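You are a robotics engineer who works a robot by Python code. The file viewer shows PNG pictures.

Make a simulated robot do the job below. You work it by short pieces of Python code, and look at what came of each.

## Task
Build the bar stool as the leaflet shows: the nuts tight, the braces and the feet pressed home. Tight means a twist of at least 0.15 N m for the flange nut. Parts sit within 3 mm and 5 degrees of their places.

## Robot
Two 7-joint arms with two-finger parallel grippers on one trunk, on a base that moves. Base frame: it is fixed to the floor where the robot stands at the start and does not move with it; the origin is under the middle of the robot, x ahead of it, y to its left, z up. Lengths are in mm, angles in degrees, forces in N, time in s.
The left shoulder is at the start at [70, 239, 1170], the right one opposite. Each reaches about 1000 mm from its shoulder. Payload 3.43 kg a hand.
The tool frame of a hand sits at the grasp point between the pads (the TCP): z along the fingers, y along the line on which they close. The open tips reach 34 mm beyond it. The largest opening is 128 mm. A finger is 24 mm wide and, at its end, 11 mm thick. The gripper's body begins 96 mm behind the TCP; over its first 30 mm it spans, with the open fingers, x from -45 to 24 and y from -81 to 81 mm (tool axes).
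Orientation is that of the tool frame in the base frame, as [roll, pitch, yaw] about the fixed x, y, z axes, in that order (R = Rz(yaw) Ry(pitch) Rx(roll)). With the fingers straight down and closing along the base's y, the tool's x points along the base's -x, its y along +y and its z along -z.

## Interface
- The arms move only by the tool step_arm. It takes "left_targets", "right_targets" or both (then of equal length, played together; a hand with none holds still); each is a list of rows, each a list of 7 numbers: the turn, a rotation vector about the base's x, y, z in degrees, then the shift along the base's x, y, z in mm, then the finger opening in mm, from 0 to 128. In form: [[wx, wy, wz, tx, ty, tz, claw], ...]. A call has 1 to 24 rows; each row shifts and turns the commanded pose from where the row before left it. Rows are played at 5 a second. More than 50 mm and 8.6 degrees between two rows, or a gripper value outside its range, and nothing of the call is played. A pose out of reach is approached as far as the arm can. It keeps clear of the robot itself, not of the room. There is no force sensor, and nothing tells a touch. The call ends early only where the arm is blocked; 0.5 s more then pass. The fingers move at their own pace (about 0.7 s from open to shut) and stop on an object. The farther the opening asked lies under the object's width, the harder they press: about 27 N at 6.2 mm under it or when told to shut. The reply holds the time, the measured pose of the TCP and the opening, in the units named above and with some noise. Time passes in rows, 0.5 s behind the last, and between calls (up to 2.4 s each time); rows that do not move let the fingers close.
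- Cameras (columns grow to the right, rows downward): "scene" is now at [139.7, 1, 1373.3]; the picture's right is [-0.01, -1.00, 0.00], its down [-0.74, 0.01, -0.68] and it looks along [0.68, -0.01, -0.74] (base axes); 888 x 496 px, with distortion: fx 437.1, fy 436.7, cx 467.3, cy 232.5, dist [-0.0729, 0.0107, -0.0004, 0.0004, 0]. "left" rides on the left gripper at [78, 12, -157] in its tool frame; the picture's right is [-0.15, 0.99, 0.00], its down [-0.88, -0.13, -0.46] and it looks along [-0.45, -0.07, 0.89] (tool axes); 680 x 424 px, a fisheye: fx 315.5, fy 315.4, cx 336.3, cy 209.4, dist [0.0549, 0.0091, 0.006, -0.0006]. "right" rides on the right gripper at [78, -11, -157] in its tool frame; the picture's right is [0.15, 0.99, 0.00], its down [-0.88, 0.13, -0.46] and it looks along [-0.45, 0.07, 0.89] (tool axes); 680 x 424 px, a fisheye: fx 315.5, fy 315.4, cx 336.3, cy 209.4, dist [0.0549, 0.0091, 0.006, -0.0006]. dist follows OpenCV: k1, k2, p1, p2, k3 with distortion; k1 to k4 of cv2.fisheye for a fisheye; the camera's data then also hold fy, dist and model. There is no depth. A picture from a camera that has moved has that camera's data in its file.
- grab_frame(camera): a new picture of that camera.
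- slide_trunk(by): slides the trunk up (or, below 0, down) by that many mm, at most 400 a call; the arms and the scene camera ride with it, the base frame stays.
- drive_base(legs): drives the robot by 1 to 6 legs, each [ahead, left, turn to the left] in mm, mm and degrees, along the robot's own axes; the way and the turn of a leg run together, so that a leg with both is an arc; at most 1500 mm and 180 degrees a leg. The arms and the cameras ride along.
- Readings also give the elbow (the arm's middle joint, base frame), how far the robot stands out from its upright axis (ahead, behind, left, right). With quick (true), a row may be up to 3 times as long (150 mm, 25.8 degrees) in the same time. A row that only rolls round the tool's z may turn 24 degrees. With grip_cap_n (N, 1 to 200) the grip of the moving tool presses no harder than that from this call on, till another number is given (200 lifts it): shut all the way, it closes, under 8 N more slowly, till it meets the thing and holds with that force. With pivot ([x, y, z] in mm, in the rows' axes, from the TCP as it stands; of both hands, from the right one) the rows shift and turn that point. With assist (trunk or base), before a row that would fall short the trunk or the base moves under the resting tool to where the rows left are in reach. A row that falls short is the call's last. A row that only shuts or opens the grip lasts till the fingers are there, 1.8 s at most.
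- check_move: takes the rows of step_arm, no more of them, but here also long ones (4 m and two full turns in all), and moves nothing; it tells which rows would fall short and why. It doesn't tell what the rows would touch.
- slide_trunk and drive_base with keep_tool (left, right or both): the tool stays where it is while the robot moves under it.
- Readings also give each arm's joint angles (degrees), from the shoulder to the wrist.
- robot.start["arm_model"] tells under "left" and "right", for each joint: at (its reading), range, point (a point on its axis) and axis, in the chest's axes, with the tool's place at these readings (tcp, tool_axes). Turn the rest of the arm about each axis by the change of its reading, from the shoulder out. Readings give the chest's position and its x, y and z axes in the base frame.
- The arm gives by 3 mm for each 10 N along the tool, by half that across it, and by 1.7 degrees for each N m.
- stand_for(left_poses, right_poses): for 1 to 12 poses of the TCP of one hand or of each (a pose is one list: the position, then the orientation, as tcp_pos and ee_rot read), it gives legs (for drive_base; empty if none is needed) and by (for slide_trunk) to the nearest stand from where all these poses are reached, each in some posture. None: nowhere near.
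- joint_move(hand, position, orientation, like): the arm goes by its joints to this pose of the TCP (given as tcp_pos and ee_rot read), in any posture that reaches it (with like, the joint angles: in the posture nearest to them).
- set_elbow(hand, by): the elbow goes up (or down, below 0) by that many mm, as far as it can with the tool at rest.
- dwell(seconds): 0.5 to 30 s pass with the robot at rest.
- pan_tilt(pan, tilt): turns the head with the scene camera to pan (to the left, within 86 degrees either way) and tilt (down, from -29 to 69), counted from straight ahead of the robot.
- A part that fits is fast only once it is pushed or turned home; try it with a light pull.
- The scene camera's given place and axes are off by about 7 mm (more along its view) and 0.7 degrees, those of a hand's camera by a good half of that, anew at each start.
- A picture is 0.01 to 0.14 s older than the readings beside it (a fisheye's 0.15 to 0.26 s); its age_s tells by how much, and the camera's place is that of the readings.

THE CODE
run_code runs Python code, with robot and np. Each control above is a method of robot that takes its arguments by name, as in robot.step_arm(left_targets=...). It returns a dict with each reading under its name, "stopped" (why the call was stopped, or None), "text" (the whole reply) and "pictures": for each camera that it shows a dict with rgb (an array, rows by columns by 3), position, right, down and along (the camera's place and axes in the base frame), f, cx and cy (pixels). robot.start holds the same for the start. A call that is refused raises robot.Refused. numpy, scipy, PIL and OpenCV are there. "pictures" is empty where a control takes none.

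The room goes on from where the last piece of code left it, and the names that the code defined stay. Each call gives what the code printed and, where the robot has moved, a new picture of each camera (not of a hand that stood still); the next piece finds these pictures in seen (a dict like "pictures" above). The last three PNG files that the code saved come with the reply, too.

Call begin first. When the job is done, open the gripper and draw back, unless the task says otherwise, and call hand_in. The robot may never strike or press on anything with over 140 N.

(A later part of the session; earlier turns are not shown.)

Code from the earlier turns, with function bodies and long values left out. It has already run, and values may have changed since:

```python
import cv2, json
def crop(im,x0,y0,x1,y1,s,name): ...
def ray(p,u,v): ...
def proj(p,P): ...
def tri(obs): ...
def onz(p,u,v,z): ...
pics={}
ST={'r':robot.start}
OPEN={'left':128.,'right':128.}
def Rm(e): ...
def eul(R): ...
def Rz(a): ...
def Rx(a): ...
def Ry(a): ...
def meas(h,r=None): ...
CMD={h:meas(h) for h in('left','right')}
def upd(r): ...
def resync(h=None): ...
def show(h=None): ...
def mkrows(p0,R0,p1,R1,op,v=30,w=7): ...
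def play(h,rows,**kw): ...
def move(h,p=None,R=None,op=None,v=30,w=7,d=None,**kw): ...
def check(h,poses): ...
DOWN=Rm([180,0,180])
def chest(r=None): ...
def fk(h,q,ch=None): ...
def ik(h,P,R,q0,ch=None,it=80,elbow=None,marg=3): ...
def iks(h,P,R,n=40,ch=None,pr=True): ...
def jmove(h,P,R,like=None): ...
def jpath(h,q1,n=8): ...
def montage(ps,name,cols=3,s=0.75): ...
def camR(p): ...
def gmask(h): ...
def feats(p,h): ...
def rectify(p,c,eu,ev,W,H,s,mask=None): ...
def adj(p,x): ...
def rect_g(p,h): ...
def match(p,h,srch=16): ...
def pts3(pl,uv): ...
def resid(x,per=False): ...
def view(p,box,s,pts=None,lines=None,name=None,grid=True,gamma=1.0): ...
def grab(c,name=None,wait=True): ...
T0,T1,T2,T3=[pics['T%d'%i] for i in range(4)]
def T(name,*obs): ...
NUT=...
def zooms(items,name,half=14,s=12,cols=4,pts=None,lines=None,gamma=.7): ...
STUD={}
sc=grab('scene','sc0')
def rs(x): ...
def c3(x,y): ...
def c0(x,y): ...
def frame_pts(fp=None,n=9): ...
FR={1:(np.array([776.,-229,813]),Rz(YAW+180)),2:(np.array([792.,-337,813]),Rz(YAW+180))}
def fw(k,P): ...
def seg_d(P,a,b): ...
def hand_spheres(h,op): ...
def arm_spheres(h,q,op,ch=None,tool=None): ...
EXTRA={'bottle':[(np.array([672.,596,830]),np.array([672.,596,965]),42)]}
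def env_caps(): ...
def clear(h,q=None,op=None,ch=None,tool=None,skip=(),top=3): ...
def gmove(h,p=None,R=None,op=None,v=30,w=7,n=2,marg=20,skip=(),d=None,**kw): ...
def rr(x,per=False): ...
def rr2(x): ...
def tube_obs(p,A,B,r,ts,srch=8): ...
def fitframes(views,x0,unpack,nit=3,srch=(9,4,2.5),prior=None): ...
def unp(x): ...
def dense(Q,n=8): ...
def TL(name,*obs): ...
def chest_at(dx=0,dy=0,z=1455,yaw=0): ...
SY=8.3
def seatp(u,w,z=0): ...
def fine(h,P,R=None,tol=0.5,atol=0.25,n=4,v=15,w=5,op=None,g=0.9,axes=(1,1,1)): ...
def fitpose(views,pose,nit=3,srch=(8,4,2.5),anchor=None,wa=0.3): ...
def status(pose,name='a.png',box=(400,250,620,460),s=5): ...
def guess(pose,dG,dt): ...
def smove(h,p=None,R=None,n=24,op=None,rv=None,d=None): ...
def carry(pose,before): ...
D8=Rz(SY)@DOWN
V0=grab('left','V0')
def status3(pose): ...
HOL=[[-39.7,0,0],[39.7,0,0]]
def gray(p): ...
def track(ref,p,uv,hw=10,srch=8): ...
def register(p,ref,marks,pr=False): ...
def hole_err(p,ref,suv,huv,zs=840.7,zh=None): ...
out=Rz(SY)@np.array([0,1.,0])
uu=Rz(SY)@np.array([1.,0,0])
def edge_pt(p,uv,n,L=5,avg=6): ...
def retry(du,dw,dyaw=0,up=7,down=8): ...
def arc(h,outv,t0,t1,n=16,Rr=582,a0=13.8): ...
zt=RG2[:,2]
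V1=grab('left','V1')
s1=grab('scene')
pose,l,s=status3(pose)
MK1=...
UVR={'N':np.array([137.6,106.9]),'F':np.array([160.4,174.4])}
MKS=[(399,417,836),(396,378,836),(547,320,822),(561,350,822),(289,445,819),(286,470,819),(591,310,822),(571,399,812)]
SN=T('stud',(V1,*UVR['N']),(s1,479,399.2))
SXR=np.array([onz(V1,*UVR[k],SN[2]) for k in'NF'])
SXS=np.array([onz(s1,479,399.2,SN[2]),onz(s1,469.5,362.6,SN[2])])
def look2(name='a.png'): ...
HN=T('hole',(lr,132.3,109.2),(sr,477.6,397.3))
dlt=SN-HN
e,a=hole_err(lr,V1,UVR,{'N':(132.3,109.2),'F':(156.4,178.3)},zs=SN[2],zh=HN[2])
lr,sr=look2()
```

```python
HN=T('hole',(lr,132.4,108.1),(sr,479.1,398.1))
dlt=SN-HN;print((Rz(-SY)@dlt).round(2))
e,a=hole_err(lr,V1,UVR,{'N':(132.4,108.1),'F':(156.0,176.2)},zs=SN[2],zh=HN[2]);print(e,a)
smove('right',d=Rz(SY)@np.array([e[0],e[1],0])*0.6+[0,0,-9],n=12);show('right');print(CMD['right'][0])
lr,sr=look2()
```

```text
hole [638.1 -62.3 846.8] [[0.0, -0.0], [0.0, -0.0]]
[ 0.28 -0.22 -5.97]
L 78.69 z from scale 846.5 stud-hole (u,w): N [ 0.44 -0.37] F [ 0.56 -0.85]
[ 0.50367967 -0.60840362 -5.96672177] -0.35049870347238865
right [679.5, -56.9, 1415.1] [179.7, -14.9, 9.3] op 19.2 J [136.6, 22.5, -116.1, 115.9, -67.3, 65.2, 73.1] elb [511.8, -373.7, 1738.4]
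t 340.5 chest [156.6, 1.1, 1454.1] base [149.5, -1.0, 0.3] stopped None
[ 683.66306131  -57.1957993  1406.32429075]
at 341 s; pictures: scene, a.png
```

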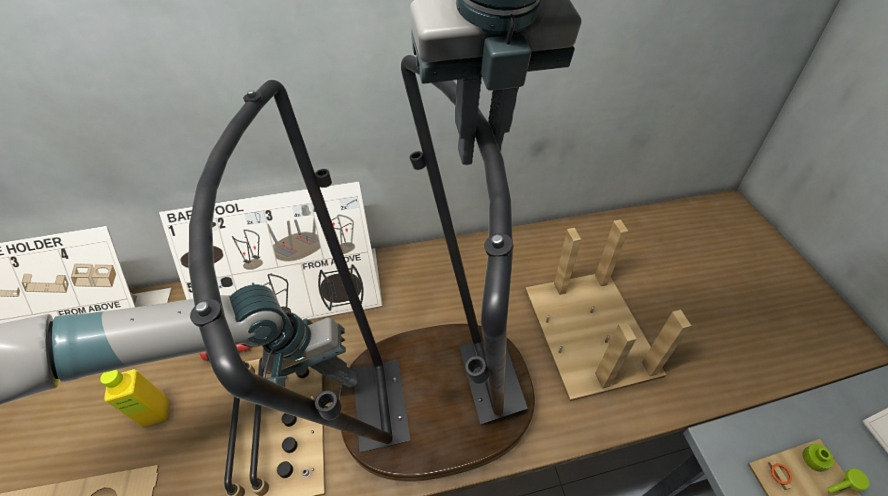

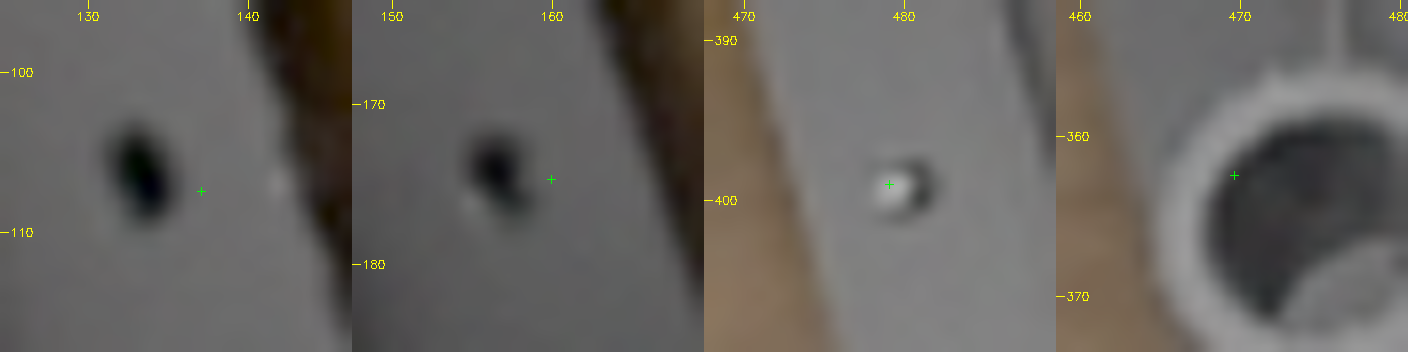

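```python
HN=T('hole',(lr,133.3,106.4),(sr,480,399.2))
print((Rz(-SY)@(SN-HN)).round(2))
e,a=hole_err(lr,V1,UVR,{'N':(133.3,106.4),'F':(156.8,174.8)},zs=SN[2],zh=HN[2])
smove('right',d=[0,0,10],n=8);upd(robot.dwell(seconds=1.5));show('right');print(CMD['right'][0])
lr,sr=look2()
```

```text
hole [636.3 -63.9 844.5] [[-0.0, -0.1], [-0.0, -0.1]]
[ 2.29  1.09 -3.6 ]
L 78.69 z from scale 846.7 stud-hole (u,w): N [2.37 1.02] F [1.53 0.8 ]
right [680.1, -57.7, 1418.3] [179.8, -15.0, 9.3] op 19.2 J [136.9, 22.7, -115.8, 116.0, -67.1, 65.5, 73.1] elb [511.0, -374.3, 1744.5]
t 344.4 chest [158.5, 0.7, 1455.2] base [149.5, -1.0, 0.3] stopped None
[ 683.66306131  -57.1957993  1416.32429075]
at 345 s; pictures: scene, right, a.png
```

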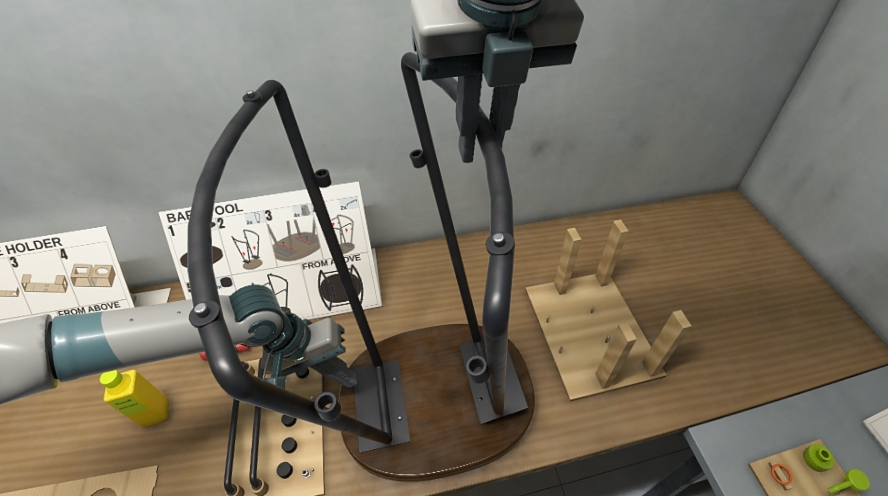

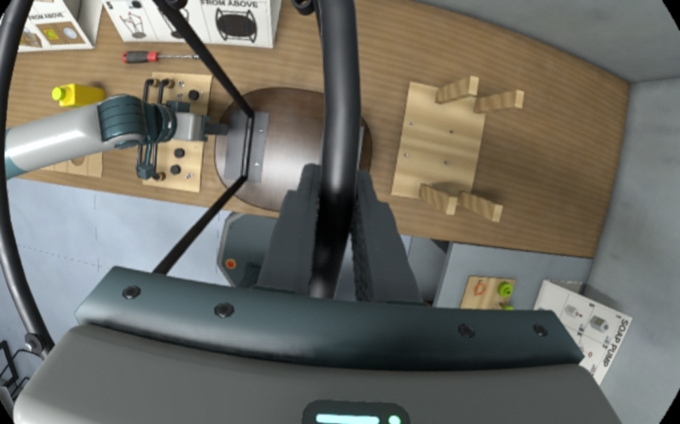

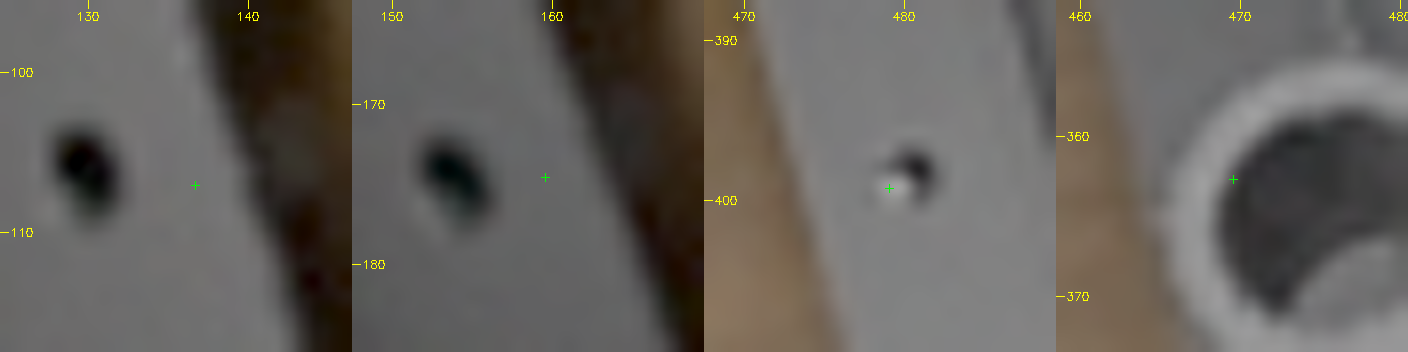

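```python
def blob(p,uv,hw=6,dark=True):
    g=gray(p);uv=np.array(uv,float)
    for it in range(3):
        x,y=np.round(uv).astype(int);w=g[y-hw:y+hw+1,x-hw:x+hw+1];bg=np.median(w)
        m=(bg-w) if dark else (w-bg);m=np.clip(m-0.3*m.max(),0,None)
        yy,xx=np.mgrid[-hw:hw+1,-hw:hw+1];uv=np.array([x+(m*xx).sum()/m.sum(),y+(m*yy).sum()/m.sum()])
    return uv
sref=sr;cref=np.array([480.2,398.3])
def measR(lr,sr,zg):
    hN=blob(lr,proj(lr,SXR[0]*[1,1,0]+[0,0,zg])[0],4);hF=blob(lr,proj(lr,SXR[1]*[1,1,0]+[0,0,zg])[0],4)
    c,mx=track(sref,sr,(481,421),6,5);hs=cref+(c-np.array([481,421]))
    HN,res=tri([(lr,*hN),(sr,*hs)]);print(hN.round(1),hF.round(1),hs.round(1),HN.round(1),res)
    return hole_err(lr,V1,UVR,{'N':hN,'F':hF},zs=SN[2],zh=HN[2])
e,a=measR(lr,sr,847)
for k in range(4):
    z0=meas('right')[0][2]
    smove('right',d=Rz(SY)@np.array([e[0],e[1],0])*0.8+[0,0,-1.2 if np.abs(e[:2]).max()<1 else 0],R=Rz(np.clip(a,-.3,.3))@CMD['right'][1],n=5);upd(robot.dwell(seconds=1))
    lr,sr=look2();print('tcp',meas('right')[0],CMD['right'][0].round(1))
    e,a=measR(lr,sr,meas('right')[0][2]-571)
    if np.abs(e[:2]).max()<0.6 and e[2]>-4.8: break
```

```text
[130.  106.2] [154.  174.6] [480.2 398.3] [636.1 -64.3 848.4] [[-0.1, 0.6], [-0.0, 0.4]]
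L 78.69 z from scale 848.4 stud-hole (u,w): N [3.23 0.74] F [ 3.25 -0.39]
tcp [ 680.7  -57.3 1418.8] [ 686.2  -56.7 1416.3]
[131.5 109.4] [155.2 177.9] [480.2 397.4] [639.4 -64.6 846.5] [[-0.0, -0.1], [0.0, -0.0]]
L 78.69 z from scale 848.9 stud-hole (u,w): N [-0.57  2.16] F [-1.45  2.07]
tcp [ 680.4  -54.8 1418.1] [ 685.2  -55.1 1416.3]
[133.6 109.8] [157.2 178.4] [479.2 397.5] [640.1 -62.6 845.2] [[0.0, -0.1], [-0.0, -0.1]]
L 78.69 z from scale 848.1 stud-hole (u,w): N [-1.7  0.4] F [-2.8   0.59]
tcp [ 679.6  -55.9 1418.2] [ 683.3  -55.  1416.3]
[132.5 108. ] [156.  176.6] [478.8 398.9] [637.3 -61.6 846.5] [[0.1, -0.6], [-0.0, -0.3]]
L 78.69 z from scale 847.7 stud-hole (u,w): N [ 0.51 -0.7 ] F [ 0.05 -0.52]
tcp [ 681.1  -56.1 1416.9] [ 683.6  -55.4 1415.1]
[131.8 105.8] [155.4 174.5] [478.8 399. ] [635.7 -61.5 847.7] [[-0.1, 0.3], [-0.1, 0.2]]
L 78.69 z from scale 847.6 stud-hole (u,w): N [ 3.01 -1.82] F [ 3.05 -2.24]
at 356 s; pictures: scene, a.png
```

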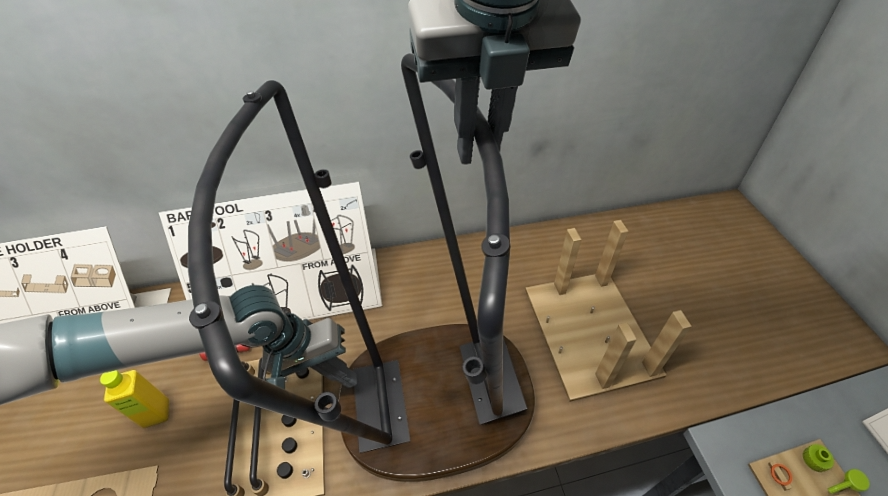

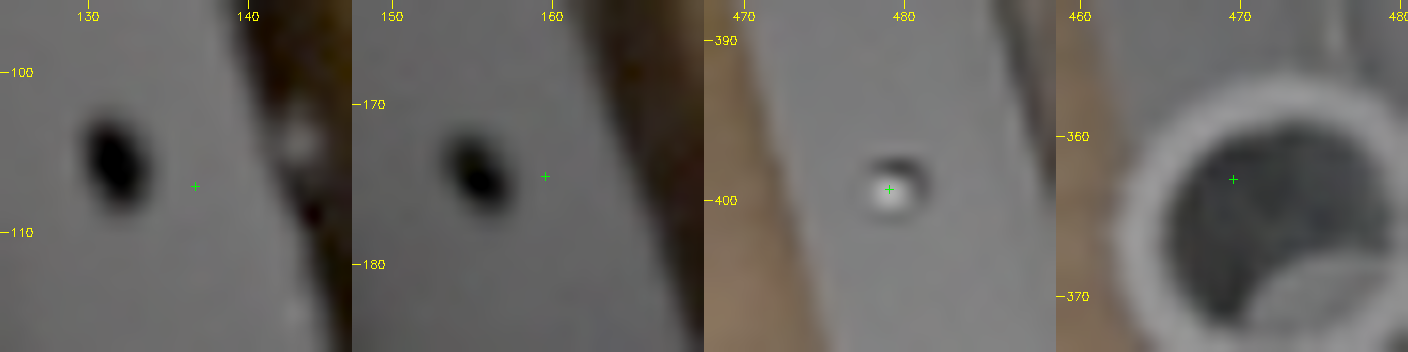

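```python
for k in range(8):
    upd(robot.dwell(seconds=0.5+0.13*(k%3)))
    l=register(grab('left',wait=False),V1,MK1)
    print(ST['r']['clock'],blob(l,(132,107),5).round(1),blob(l,(155.5,176),5).round(1),ST['r']['right_tcp_pos'],ST['r']['right_ee_rot'])
```

```text
356.1 [132.  106.2] [155.7 174.7] [681.1, -56.2, 1417.0] [179.8, -14.8, 8.8]
356.7 [131.6 105.6] [155.  174.1] [681.1, -56.0, 1416.9] [179.7, -15.2, 8.8]
357.5 [133.9 108. ] [157.2 176.8] [679.4, -56.0, 1417.4] [179.6, -14.7, 8.7]
358.0 [133.6 107.9] [157.1 176.7] [679.4, -55.9, 1417.4] [179.6, -14.8, 8.7]
358.6 [133.8 107.8] [157.  176.6] [679.5, -56.0, 1417.3] [179.6, -14.8, 8.8]
359.4 [131.7 105.7] [155.2 174.3] [679.4, -55.8, 1417.8] [179.8, -15.2, 8.8]
359.9 [131.6 105.5] [155. 174.] [679.4, -55.8, 1417.8] [179.8, -15.2, 8.8]
360.6 [131.9 106.1] [155.7 174.5] [679.3, -55.9, 1417.9] [179.8, -15.2, 8.8]
at 361 s; pictures: scene
```

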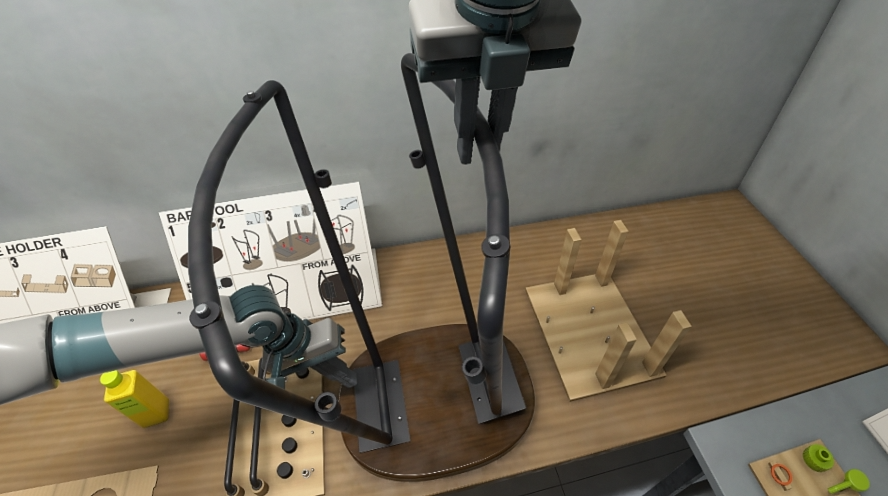

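```python
def hoverR():
    l=register(grab('left',wait=False),V1,MK1);z=meas('right')[0][2]-571.2
    hN=blob(l,proj(l,SXR[0]*[1,1,0]+[0,0,z])[0],5);hF=blob(l,proj(l,SXR[1]*[1,1,0]+[0,0,z])[0],5)
    e=[Rz(-SY)@(S_-onz(l,*h_,z)) for S_,h_ in zip(SXR,(hN,hF))];return np.mean(e,0)[:2],hN,hF
ok=False
for trial in range(4):
    for k in range(10):
        upd(robot.dwell(seconds=0.5));e,hN,hF=hoverR();print('  ',e.round(1),end='')
        if np.abs(e).max()<0.9: break
    z0=CMD['right'][0][2]
    move('right',d=[0,0,1408-z0],v=3.5);upd(robot.dwell(seconds=0.5));print('\ndown',meas('right')[0],hoverR()[0].round(1))
    if meas('right')[0][2]<1412.5: ok=True;break
    e=hoverR()[0]
    smove('right',d=Rz(SY)@np.r_[e*0.5,0]+[0,0,z0-1408],n=6)
lr,sr=look2();print(ok)
```

```text
[ 2.5 -0.8]   [ 2.9 -0.2]   [ 3.2 -0. ]   [ 3.5 -0.3]   [ 3.4 -0.4]   [ 3.5 -0.2]   [ 3.3 -0.4]   [ 3.1 -0.7]   [ 2.6 -1. ]   [ 2.7 -1.2]
down [ 678.1  -57.  1415.5] [ 2.9 -0.3]
   [ 1.1 -0.6]   [ 1.4 -0. ]   [2.  0.4]   [2.5 0.8]   [2.4 0.7]   [2.9 1.1]   [3.  1.4]   [3.1 1.3]   [3.1 1.2]   [3.2 1.3]
down [ 681.5  -56.7 1410.5] [3.3 1.5]
True
at 376 s; pictures: scene, right, a.png
```

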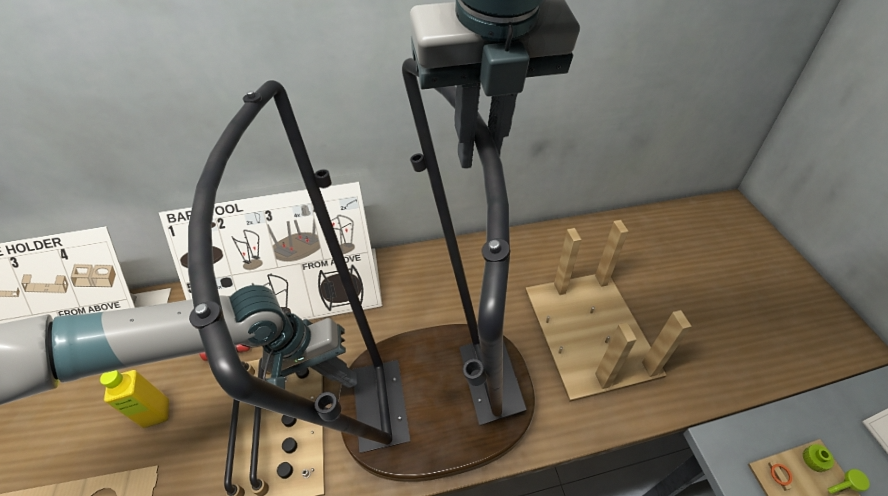

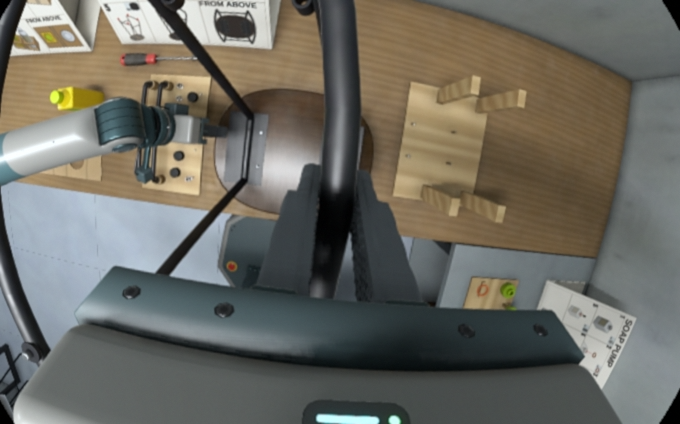

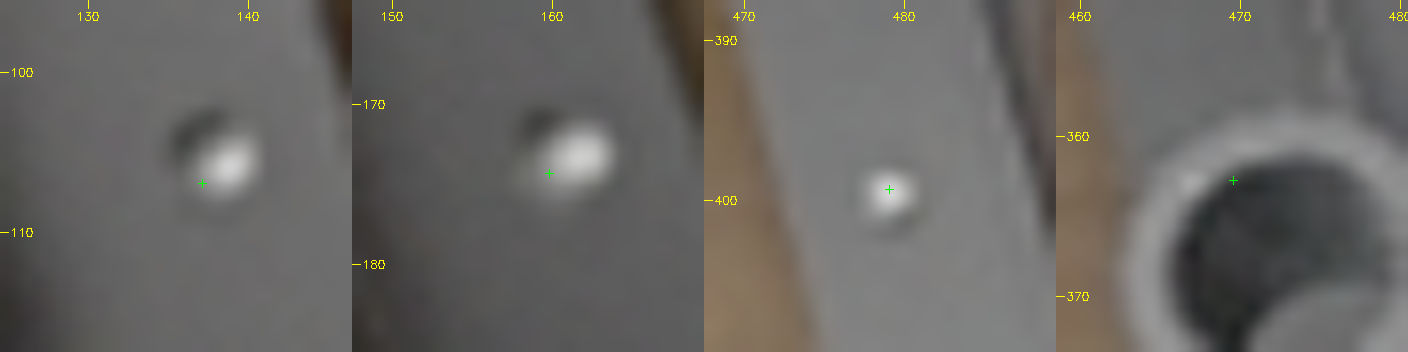

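```python
smove('right',d=[0,0,-3],n=5);print(meas('right')[0],CMD['right'][0].round(1))
pose=(seatp(0,-77.7,3),Rz(SY+180)@Rx(12.8))
t=12.9
for t1 in(8,3):
    arc('right',-out,t,t1);print(meas('right')[0],CMD['right'][0].round(1));t=t1
    pose,l,s=status3((seatp(0,-77.7,3),Rz(SY+180)@Rx(t1)))
lr,sr=look2()
```

```text
[ 680.4  -56.2 1408.5] [ 685.1  -55.4 1405. ]
[ 687.2 -104.3 1406.3] [ 692.2 -104.6 1402.1]
n 80 med 0.41 r 9.06
origin [679.  -57.6 829.9] rpy [ 8.1900e+00  9.0000e-02 -1.7132e+02] grasp [ 685.  -103.  1405.3]
in hand [-2.1 -1.5  0.5]
[ 695.4 -155.5 1398.5] [ 699.5 -154.3 1394.8]
n 78 med 0.48 r 8.87
origin [679.2 -59.  829.1] rpy [ 3.150e+00  1.700e-01 -1.711e+02] grasp [ 692.4 -154.2 1398.2]
in hand [-2.7 -1.8 -0.5]
at 385 s; pictures: scene, right, a.png
```

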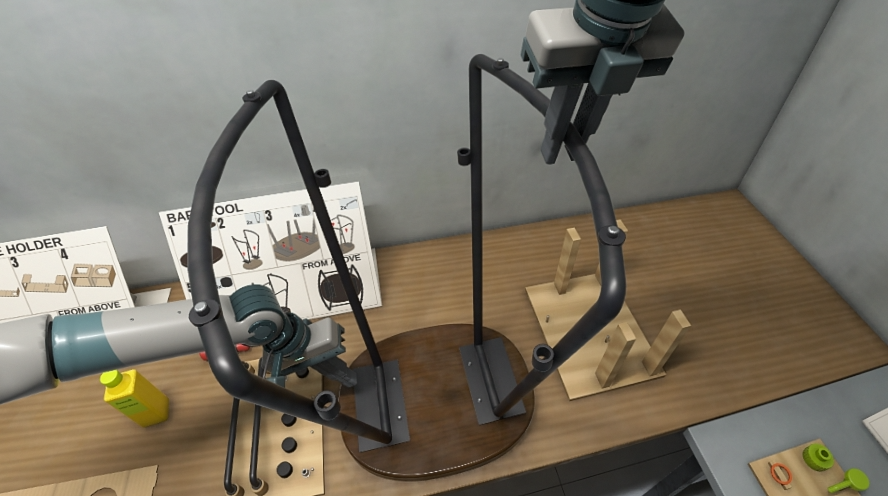

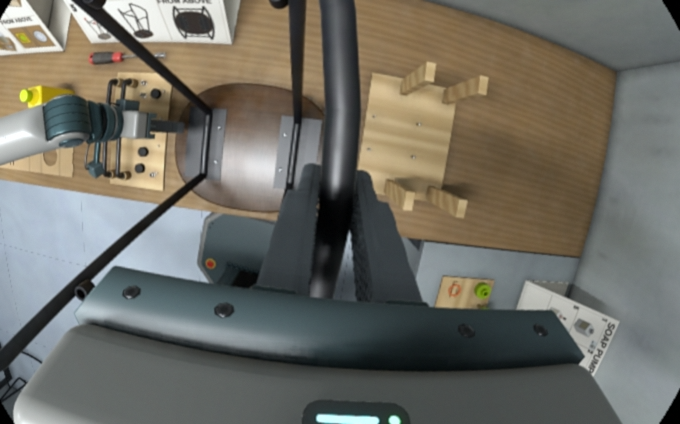

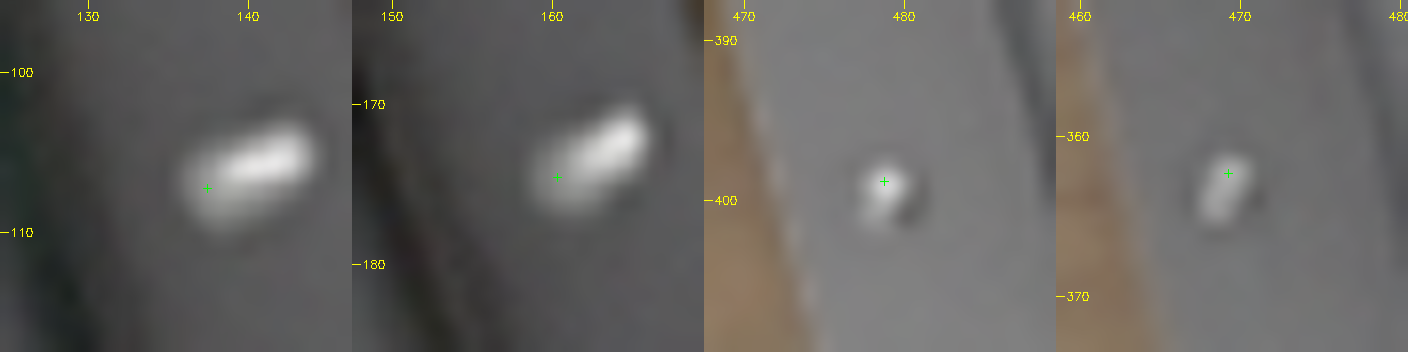

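```python
arc('right',-out,3.0,0.2,n=12);print(meas('right')[0],CMD['right'][0].round(1))
pose,l,s=status3((seatp(0,-77.7,2),Rz(SY+180)))
move('right',op=30);move('right',op=30);upd(robot.dwell(seconds=1))
pose,l,s=status3(pose)
if abs(eul(pose[1])[0])<0.8:
    move('right',op=60);move('right',op=60);upd(robot.dwell(seconds=1));pose,l,s=status3(pose)
    if abs(eul(pose[1])[0])<0.8: move('right',d=-zt*110,v=15)
FR[2]=pose;show()
```

```text
[ 699.2 -182.1 1393. ] [ 703.5 -181.8 1388.8]
n 88 med 0.24 r 8.91
origin [679.1 -57.9 829.3] rpy [   0.26    0.26 -171.14] grasp [ 695.7 -181.5 1392.9]
in hand [-3.2 -1.1 -0.7]
n 81 med 0.4 r 9.29
origin [679.4 -59.5 828.3] rpy [   0.39    0.21 -171.08] grasp [ 696.5 -181.7 1392.2]
in hand [-3.8 -0.9 -2.5]
n 82 med 0.35 r 9.3
origin [679.3 -58.7 828.8] rpy [   0.33    0.25 -171.14] grasp [ 695.9 -181.5 1392.5]
in hand [-4.  -1.3 -2.8]
left [673.2, 186.4, 917.2] [-159.8, 0.0, -171.7] op 0.0 J [58.9, 45.7, -96.7, 101.6, 69.3, -48.5, 66.8] elb [493.1, 524.3, 1284.9]
right [672.4, -186.3, 1498.1] [179.5, -15.3, 8.9] op 60.2 J [145.6, 39.4, -117.3, 115.3, -61.3, 76.7, 57.0] elb [435.3, -489.5, 1737.3]
t 396.5 chest [157.3, -0.2, 1454.4] base [149.5, -1.0, 0.3] stopped None
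at 397 s; pictures: scene, right
```

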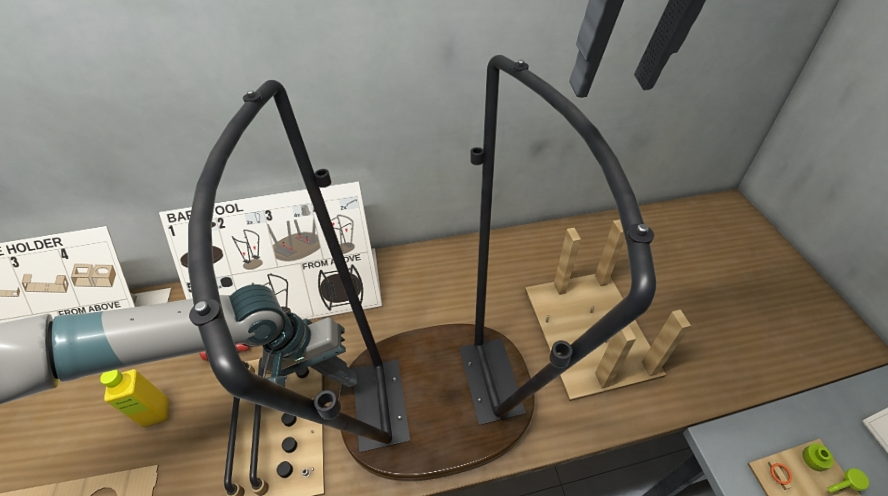

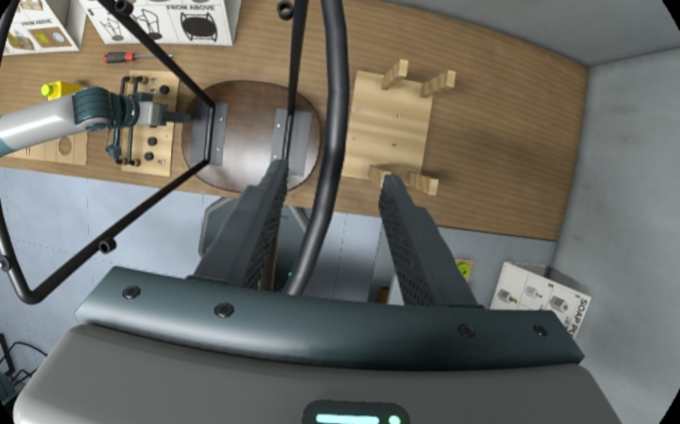

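```python
FR[1]=(seatp(0,77.7,2),Rz(SY));FR[2]=(seatp(0,-77.7,2),Rz(SY+180))
def boxlines(T,lo,hi,c=0):
    p,R=T;V=np.array([[x,y,z] for x in(lo[0],hi[0]) for y in(lo[1],hi[1]) for z in(lo[2],hi[2])])@R.T+p
    return [(np.linspace(V[a],V[b],4),c) for a,b in[(0,1),(0,2),(0,4),(1,3),(1,5),(2,3),(2,6),(3,7),(4,5),(4,6),(5,7),(6,7)]]
def handlines(T,s):
    return boxlines(T,(-24,-81,-126),(24,81,-96))+boxlines(T,(-34,-82,-160),(34,82,-126),1)+boxlines(T,(62,12*s-20,-195),(108,12*s+20,-150),2)+boxlines(T,(-45,-15,-135),(-24,15,-100),3)
a=view(pics['up0'],(400,60,780,430),2.2,lines=handlines(pics['up0']['tools']['right'],-1),grid=False)
b=view(pics['g1s'],(470,0,640,180),4.5,lines=handlines(pics['g1s']['tools']['right'],-1),grid=False)
montage([a,b],'a.png',2,1)
view(sc,(240,20,580,170),4,lines=handlines(sc['tools']['left'],1),grid=False,name='b.png')
```

```text
at 397 s; pictures: a.png, b.png
```

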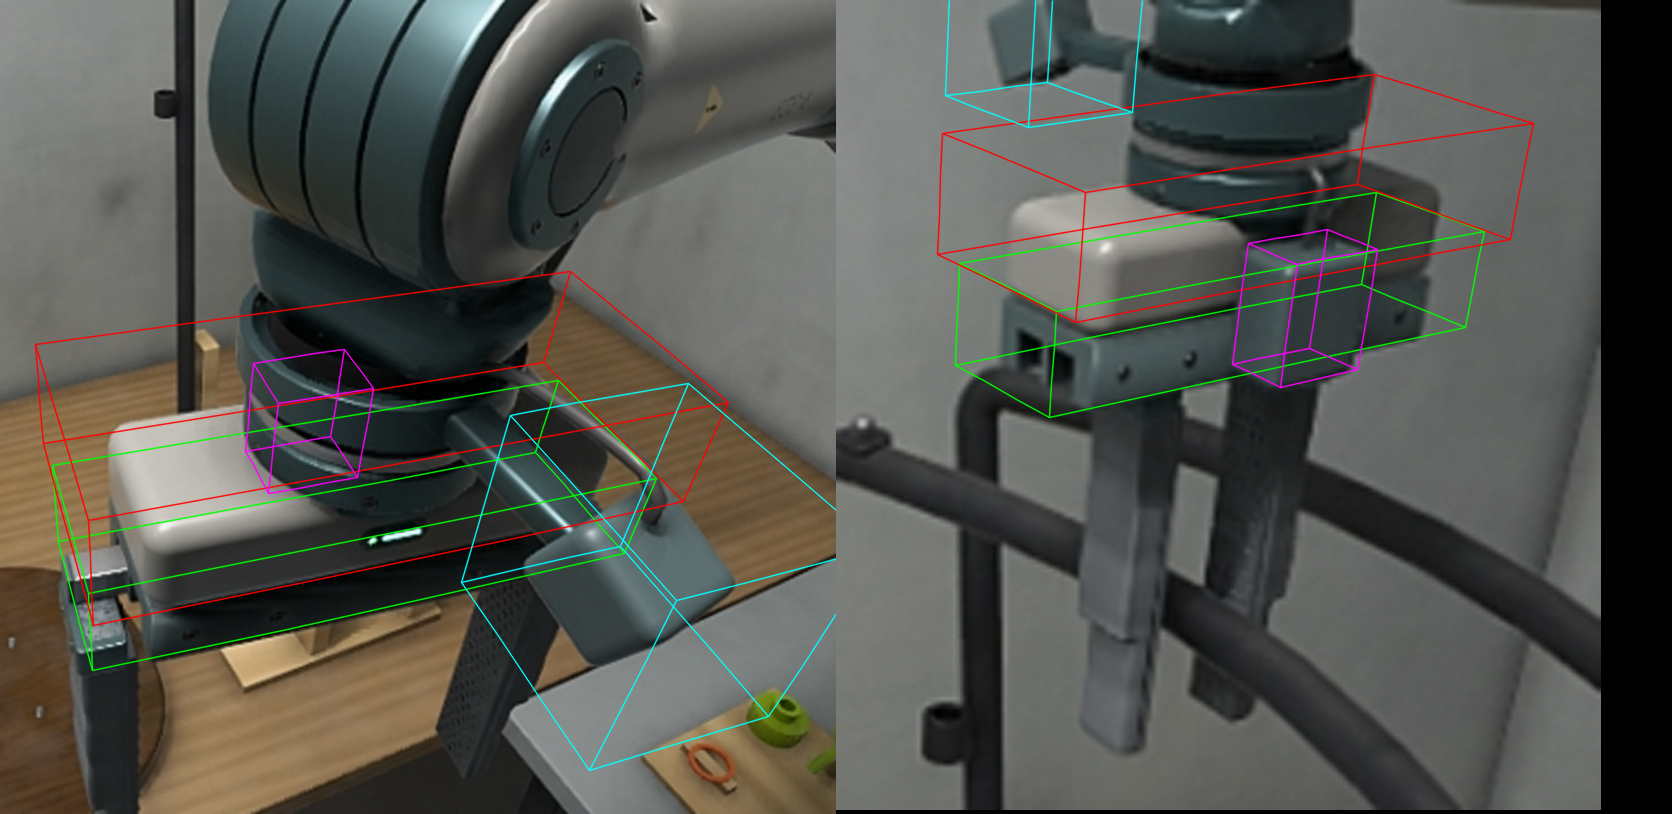

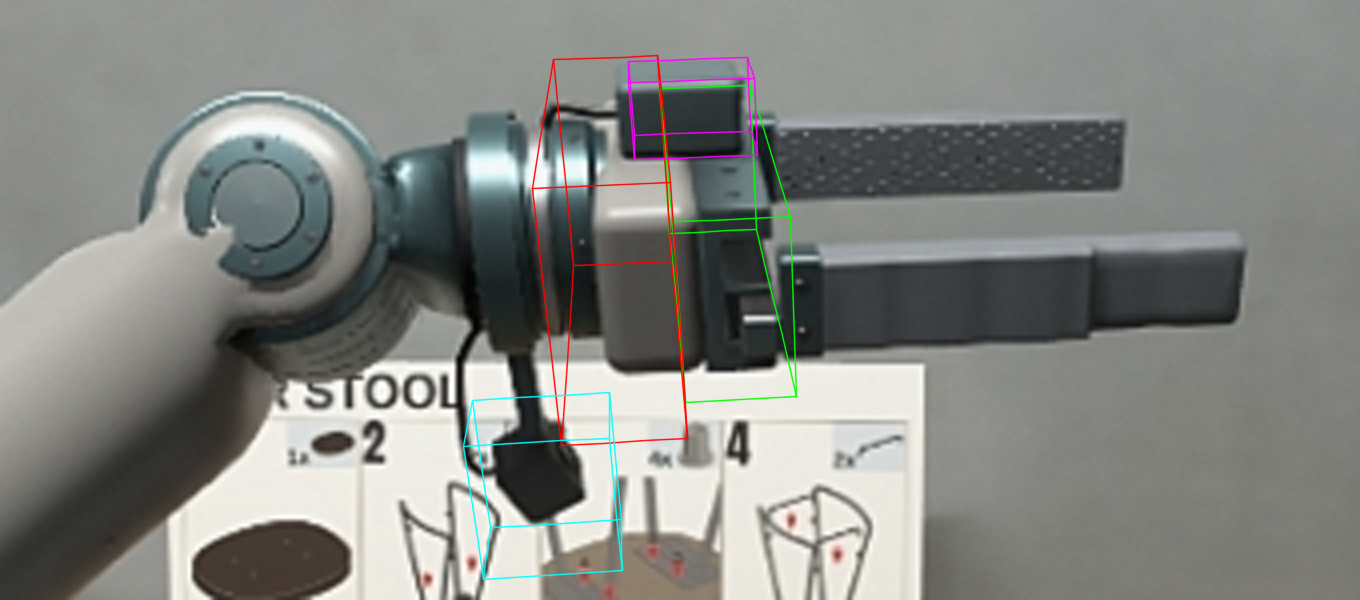

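```python
SOCK=np.array([171.,22,421])  # frame-local: u, w, z of a socket's middle (refined later)
o1=np.array([780.3,-242.8,813]);print('socket local',((np.array([961.4,-258.6,1234.2])-o1)@Rz(188.6)).round(1),'pin',((np.array([950.8,-313.8,1394.1])-o1)@Rz(188.6)).round(1),((np.array([634.2,-360.8,1394.1])-o1)@Rz(188.6)).round(1))
SOCK=np.array([177.,43,421])
_ENV={}
def env_pts():
    C=env_caps()
    for k in FR:
        for s in(-1,1): C.append((fw(k,SOCK*[s,1,1]+[0,0,-8]),fw(k,SOCK*[s,1,1]+[0,0,8]),12,'frame%d'%k))
    key=tuple(np.round(np.concatenate([np.r_[a,b] for a,b,_,_ in C]),1))
    if _ENV.get('k')!=key:
        P=[];r=[];nm=[]
        for a,b,rr,n in C:
            m=max(2,int(np.linalg.norm(b-a)/5));P.append(np.linspace(a,b,m));r+=[9.3 if rr==10 else rr]*m;nm+=[n]*m
        _ENV.update(k=key,P=np.vstack(P),r=np.array(r,float),nm=np.array(nm))
    return _ENV['P'],_ENV['r'],_ENV['nm']
def boxd(L,lo,hi): return np.linalg.norm(np.maximum(np.maximum(np.array(lo)-L,L-np.array(hi)),0),axis=1)
HELD={'left':None,'right':None}  # list of (a,b,r) capsules in tool axes
def hand_d(h,tool,op,P):
    L=(P-tool[0])@tool[1];s=1 if h=='left' else -1;o=op/2;D={}
    D['body']=np.minimum(boxd(L,(-25,-67,-146),(25,67,-96)),boxd(L,(-46,-17,-140),(0,17,-98)))
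    D['flange']=np.hypot(np.maximum(np.hypot(L[:,0],L[:,1])-39,0),np.maximum(np.maximum(-205-L[:,2],L[:,2]+146),0))
    D['cam']=np.minimum(boxd(L,(64,12*s-17,-186),(101,12*s+17,-146)),boxd(L,(35,6*s-12,-190),(70,6*s+12,-160)))
    La=np.c_[L[:,0],np.abs(L[:,1]),L[:,2]]
    D['finger']=np.minimum(boxd(La,(-12,o,-5),(12,o+11,34)),boxd(La,(-14,o,-96),(14,o+17,-5)))
    if HELD[h]: D['held']=np.min([seg_d(L,np.array(a,float),np.array(b,float))-r for a,b,r in HELD[h]],0)
    return D
def clear(h,q=None,op=None,ch=None,tool=None,skip=(),top=3,arm=True):
    if q is None and arm: q=ST['r'][h+'_joint angles'];tool=tool or meas(h)
    if op is None: op=max(OPEN[h],ST['r'][h+'_opening'])
    P,r,nm=env_pts()
    if arm:
        p,R,pts,ax=fk(h,q,ch)
        if tool is None: tool=(p,R)
        pts=pts+(tool[0]-p)
    D=hand_d(h,tool,op,P)
    if arm:
        D['wrist']=seg_d(P,pts[5]-ax[5]*18,pts[5]+ax[5]*18)-47
        D['fore']=seg_d(P,pts[4],pts[5])-44;D['elbow']=seg_d(P,pts[3],pts[4])-55;D['upper']=seg_d(P,pts[1],pts[3])-62
    out=[]
    for k,d in D.items():
        if k in skip: continue
        d=d-r
        for n in set(nm):
            if n in skip or (k,n) in skip: continue
            out.append((int(round(d[nm==n].min())),(k,str(n))))
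    return sorted(out)[:top]
STN={'LN':(-39.7,77.7),'LF':(39.7,77.7),'RN':(-39.7,-77.7),'RF':(39.7,-77.7)}
for k,(u,w) in STN.items():
    row=[]
    for a in range(-180,180,15):
        T_=(seatp(u,w,13+34),Rz(SY+a)@DOWN);c=clear('left',op=14,tool=T_,arm=False,skip=('finger',),top=1)[0]
        f=min(x[0] for x in clear('left',op=14,tool=T_,arm=False,top=30) if x[1][0]=='finger')
        row.append('%d:%d/%d'%(a,c[0],f))
    print(k,' '.join(row))
```

```text
socket local [-176.7   42.7  421.2] pin [-158.    95.7  581.1] [162.1  94.8 581.1]
LN -180:21/1 -165:20/-2 -150:5/-3 -135:-1/-2 -120:2/-1 -105:-1/2 -90:5/7 -75:21/3 -60:33/0 -45:11/-2 -30:-9/-3 -15:-9/-2 0:5/1 15:20/-2 30:5/-3 45:-1/-2 60:2/-1 75:-1/2 90:5/7 105:21/3 120:21/0 135:20/-2 150:22/-3 165:20/-2
LF -180:29/1 -165:7/-2 -150:-9/-3 -135:-9/-2 -120:9/0 -105:21/3 -90:5/7 -75:-1/2 -60:2/-1 -45:-1/-2 -30:5/-3 -15:20/-2 0:21/1 15:20/-2 30:22/-3 45:20/-2 60:21/0 75:21/3 90:5/7 105:-1/2 120:2/-1 135:-1/-2 150:5/-3 165:20/-2
RN -180:21/1 -165:20/-2 -150:22/-3 -135:20/-2 -120:21/0 -105:21/3 -90:5/7 -75:-1/2 -60:2/-1 -45:-1/-2 -30:5/-3 -15:20/-2 0:29/1 15:7/-2 30:-9/-3 45:-9/-2 60:9/0 75:21/3 90:5/7 105:-1/2 120:2/-1 135:-1/-2 150:5/-3 165:20/-2
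RF -180:5/1 -165:20/-2 -150:5/-3 -135:-1/-2 -120:2/-1 -105:-1/2 -90:5/7 -75:21/3 -60:21/0 -45:20/-2 -30:22/-3 -15:20/-2 0:21/1 15:20/-2 30:5/-3 45:-1/-2 60:2/-1 75:-1/2 90:5/7 105:21/3 120:33/0 135:11/-2 150:-9/-3 165:-9/-2
at 397 s; pictures: none, as the robot has not moved
```

```python
r=gmove('right',seatp(0,-340,640),Rz(SY-130)@DOWN,op=0,n=3,marg=35);show('right');print(clear('right'))
r=r and gmove('right',seatp(10,-340,620),Rz(SY-20)@DOWN,n=4,marg=35);show('right');print(clear('right'))
r=r and gmove('right',seatp(30,-330,300),Rz(SY)@Rx(15)@DOWN,n=2,marg=30);show('right');print(clear('right'))
```

```text
right [710.5, -317.7, 1471.6] [-179.7, -0.2, 58.3] op 0.0 J [134.5, 48.3, -114.9, 98.8, -60.5, 95.4, -12.5] elb [449.8, -539.2, 1660.8]
t 400.1 chest [157.3, -0.2, 1454.7] base [149.5, -1.0, 0.3] stopped None
[(117, ('finger', 'frame2')), (179, ('body', 'frame2')), (190, ('upper', 'frame2'))]
right [721.8, -316.3, 1450.1] [-179.8, -0.1, 167.8] op 0.0 J [123.0, 49.8, -101.2, 99.0, -67.0, 100.9, -118.5] elb [479.1, -543.8, 1614.3]
t 405.3 chest [158.5, -0.1, 1454.8] base [149.5, -1.0, 0.3] stopped None
[(114, ('finger', 'frame2')), (154, ('body', 'frame2')), (184, ('upper', 'frame2'))]
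right [738.6, -301.8, 1130.7] [164.9, -0.2, -172.2] op 0.0 J [89.9, 55.4, -105.4, 100.7, -80.1, 66.0, -146.2] elb [493.7, -575.4, 1450.6]
t 412.0 chest [157.8, -0.9, 1459.8] base [149.5, -1.0, 0.3] stopped None
[(101, ('finger', 'posts')), (118, ('wrist', 'frame2')), (134, ('body', 'frame2'))]
at 412 s; pictures: scene, right
```

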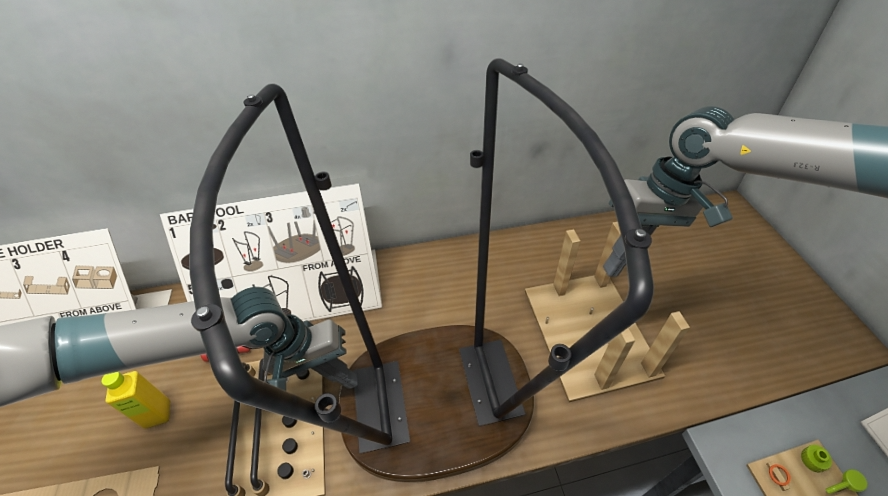

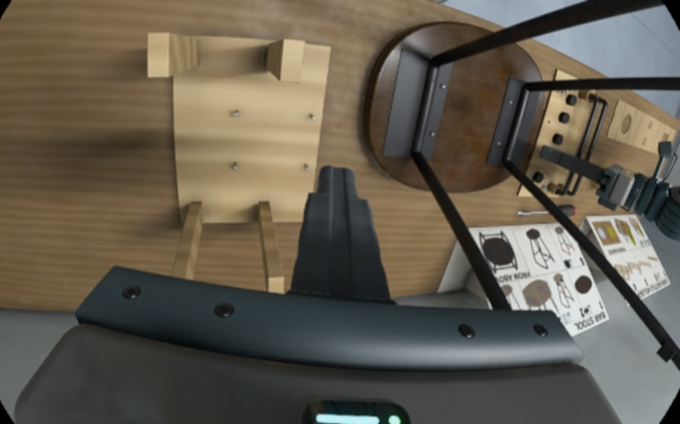

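```python
RVP=seatp(35,-180,92);RVR=Rz(SY)@Rx(22)@DOWN
r=gmove('right',seatp(35,-215,190),RVR,n=2,marg=25);r=r and gmove('right',RVP,RVR,n=2,marg=25,v=20);show('right');print(clear('right'))
r=gmove('left',seatp(35,260,150),D8,n=2,marg=25,v=20);print(clear('left'))
def RN_(yaw,lean): return Rz(SY+yaw)@Ry(-lean)@DOWN   # lean>0: the hand's top leans toward its camera
r=r and gmove('left',[715,330,930],RN_(-90,0),op=30,n=3,marg=25);show('left');print(clear('left'))
N0=grab('left','N0');W0=grab('right','W0')
view(N0,(200,60,480,280),5,name='a.png',gamma=.7,pts=np.array(NUT))
```

```text
right [722.5, -153.4, 923.1] [158.2, -0.3, -171.6] op 0.0 J [69.4, 37.0, -107.8, 88.5, -88.4, 44.8, -141.4] elb [557.5, -469.3, 1323.8]
t 418.4 chest [159.0, -0.1, 1459.7] base [149.5, -1.0, 0.3] stopped None
[(55, ('finger', 'frame2')), (58, ('body', 'posts')), (63, ('body', 'frame2'))]
[(91, ('body', 'frame1')), (118, ('wrist', 'frame1')), (124, ('flange', 'frame1'))]
left [711.9, 328.0, 930.4] [-179.9, 0.2, 98.3] op 30.2 J [70.0, 48.0, -106.9, 93.8, 72.4, -59.8, -29.4] elb [510.4, 540.4, 1348.1]
t 426.7 chest [158.2, 1.0, 1461.0] base [149.5, -1.0, 0.3] stopped None
[(120, ('body', 'frame1')), (120, ('wrist', 'frame1')), (124, ('fore', 'frame1'))]
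at 428 s; pictures: scene, right, left, a.png
```

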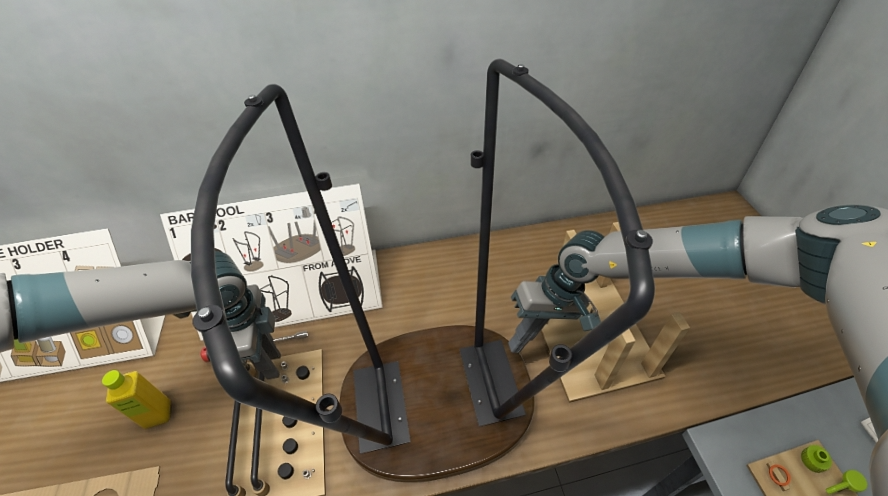

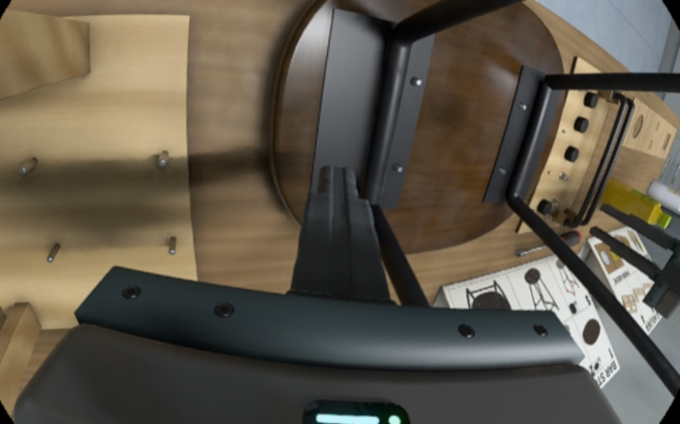

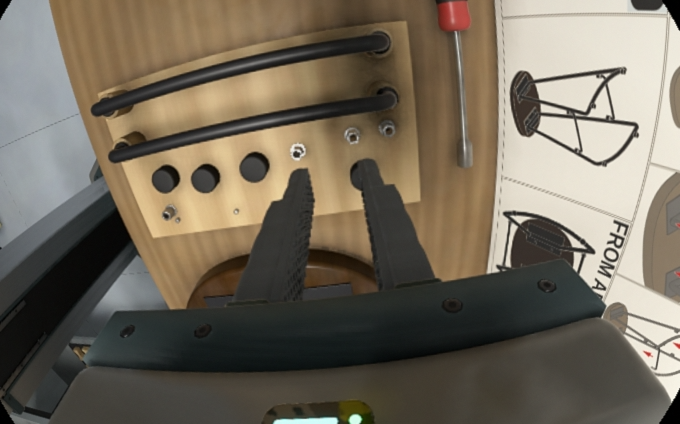

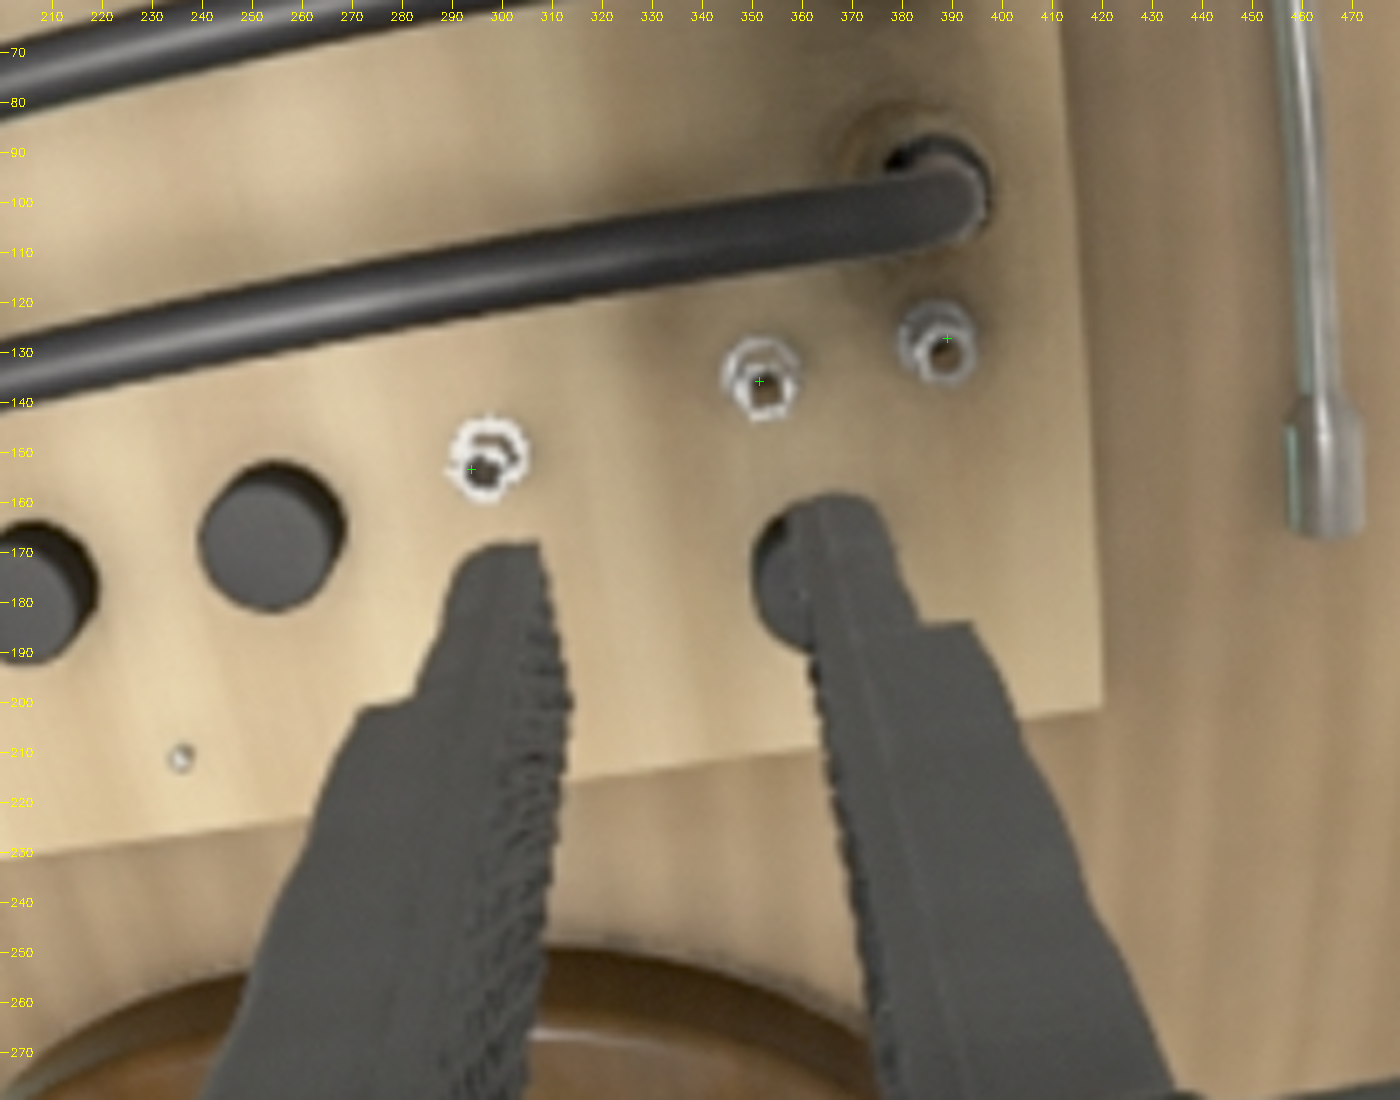

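```python
o_=np.array([0,0,0.])
EXTRA['braces']=[(np.array([513.4,341.5,850]),np.array([762,378,850.]),8),(np.array([507.4,383.5,850]),np.array([756,420,850.]),8)]
NB=T('nutB',(T0,356.3,208.3),(T1,364.5,125.7),(T2,371.3,267.7),(N0,296.5,154),(V0,468.3,167.7))
def tip2tcp(tip,R): return np.array(tip,float)-R[:,2]*34
R=RN_(-90,12)
print(fine('left',tip2tcp([NB[0],NB[1],845],R),R,op=24,v=25))
N1=grab('left','N1');print(clear('left'))
def topview(p,c,z,half=14,s=0.07,gamma=.7):
    n=int(2*half/s);im=rectify(p,np.array([c[0],c[1],z]),-out,-uu,n,n,s)   # up = +u, right = -w
    im=(255*(im/255.)**gamma).astype(np.uint8).copy()
    for k in range(-int(half//5)*5,int(half)+1,5):
        a=int(n/2+k/s);cv2.line(im,(a,0),(a,8),(255,255,0));cv2.line(im,(0,a),(8,a),(255,255,0))
    cv2.drawMarker(im,(n//2,n//2),(0,255,0),cv2.MARKER_CROSS,9,1);return im
montage([topview(p,NB,NB[2]) for p in(T1,N0,N1)]+[view(N1,(310,130,360,180),8,pts=[NB,NB*[1,1,0]+[0,0,806]],gamma=.7)],'a.png',4,1)
```

```text
nutB [678.  323.7 817.6] [[-1.1, 0.2], [-0.5, 1.1], [0.0, -0.4], [-0.9, -1.1], [0.6, 0.2]]
(array([-0.5,  0.5, -1.3]), array([-0.21,  0.07,  0.08]))
[(19, ('finger', 'braces')), (95, ('cam', 'bottle')), (108, ('body', 'braces'))]
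at 431 s; pictures: scene, left, a.png
```

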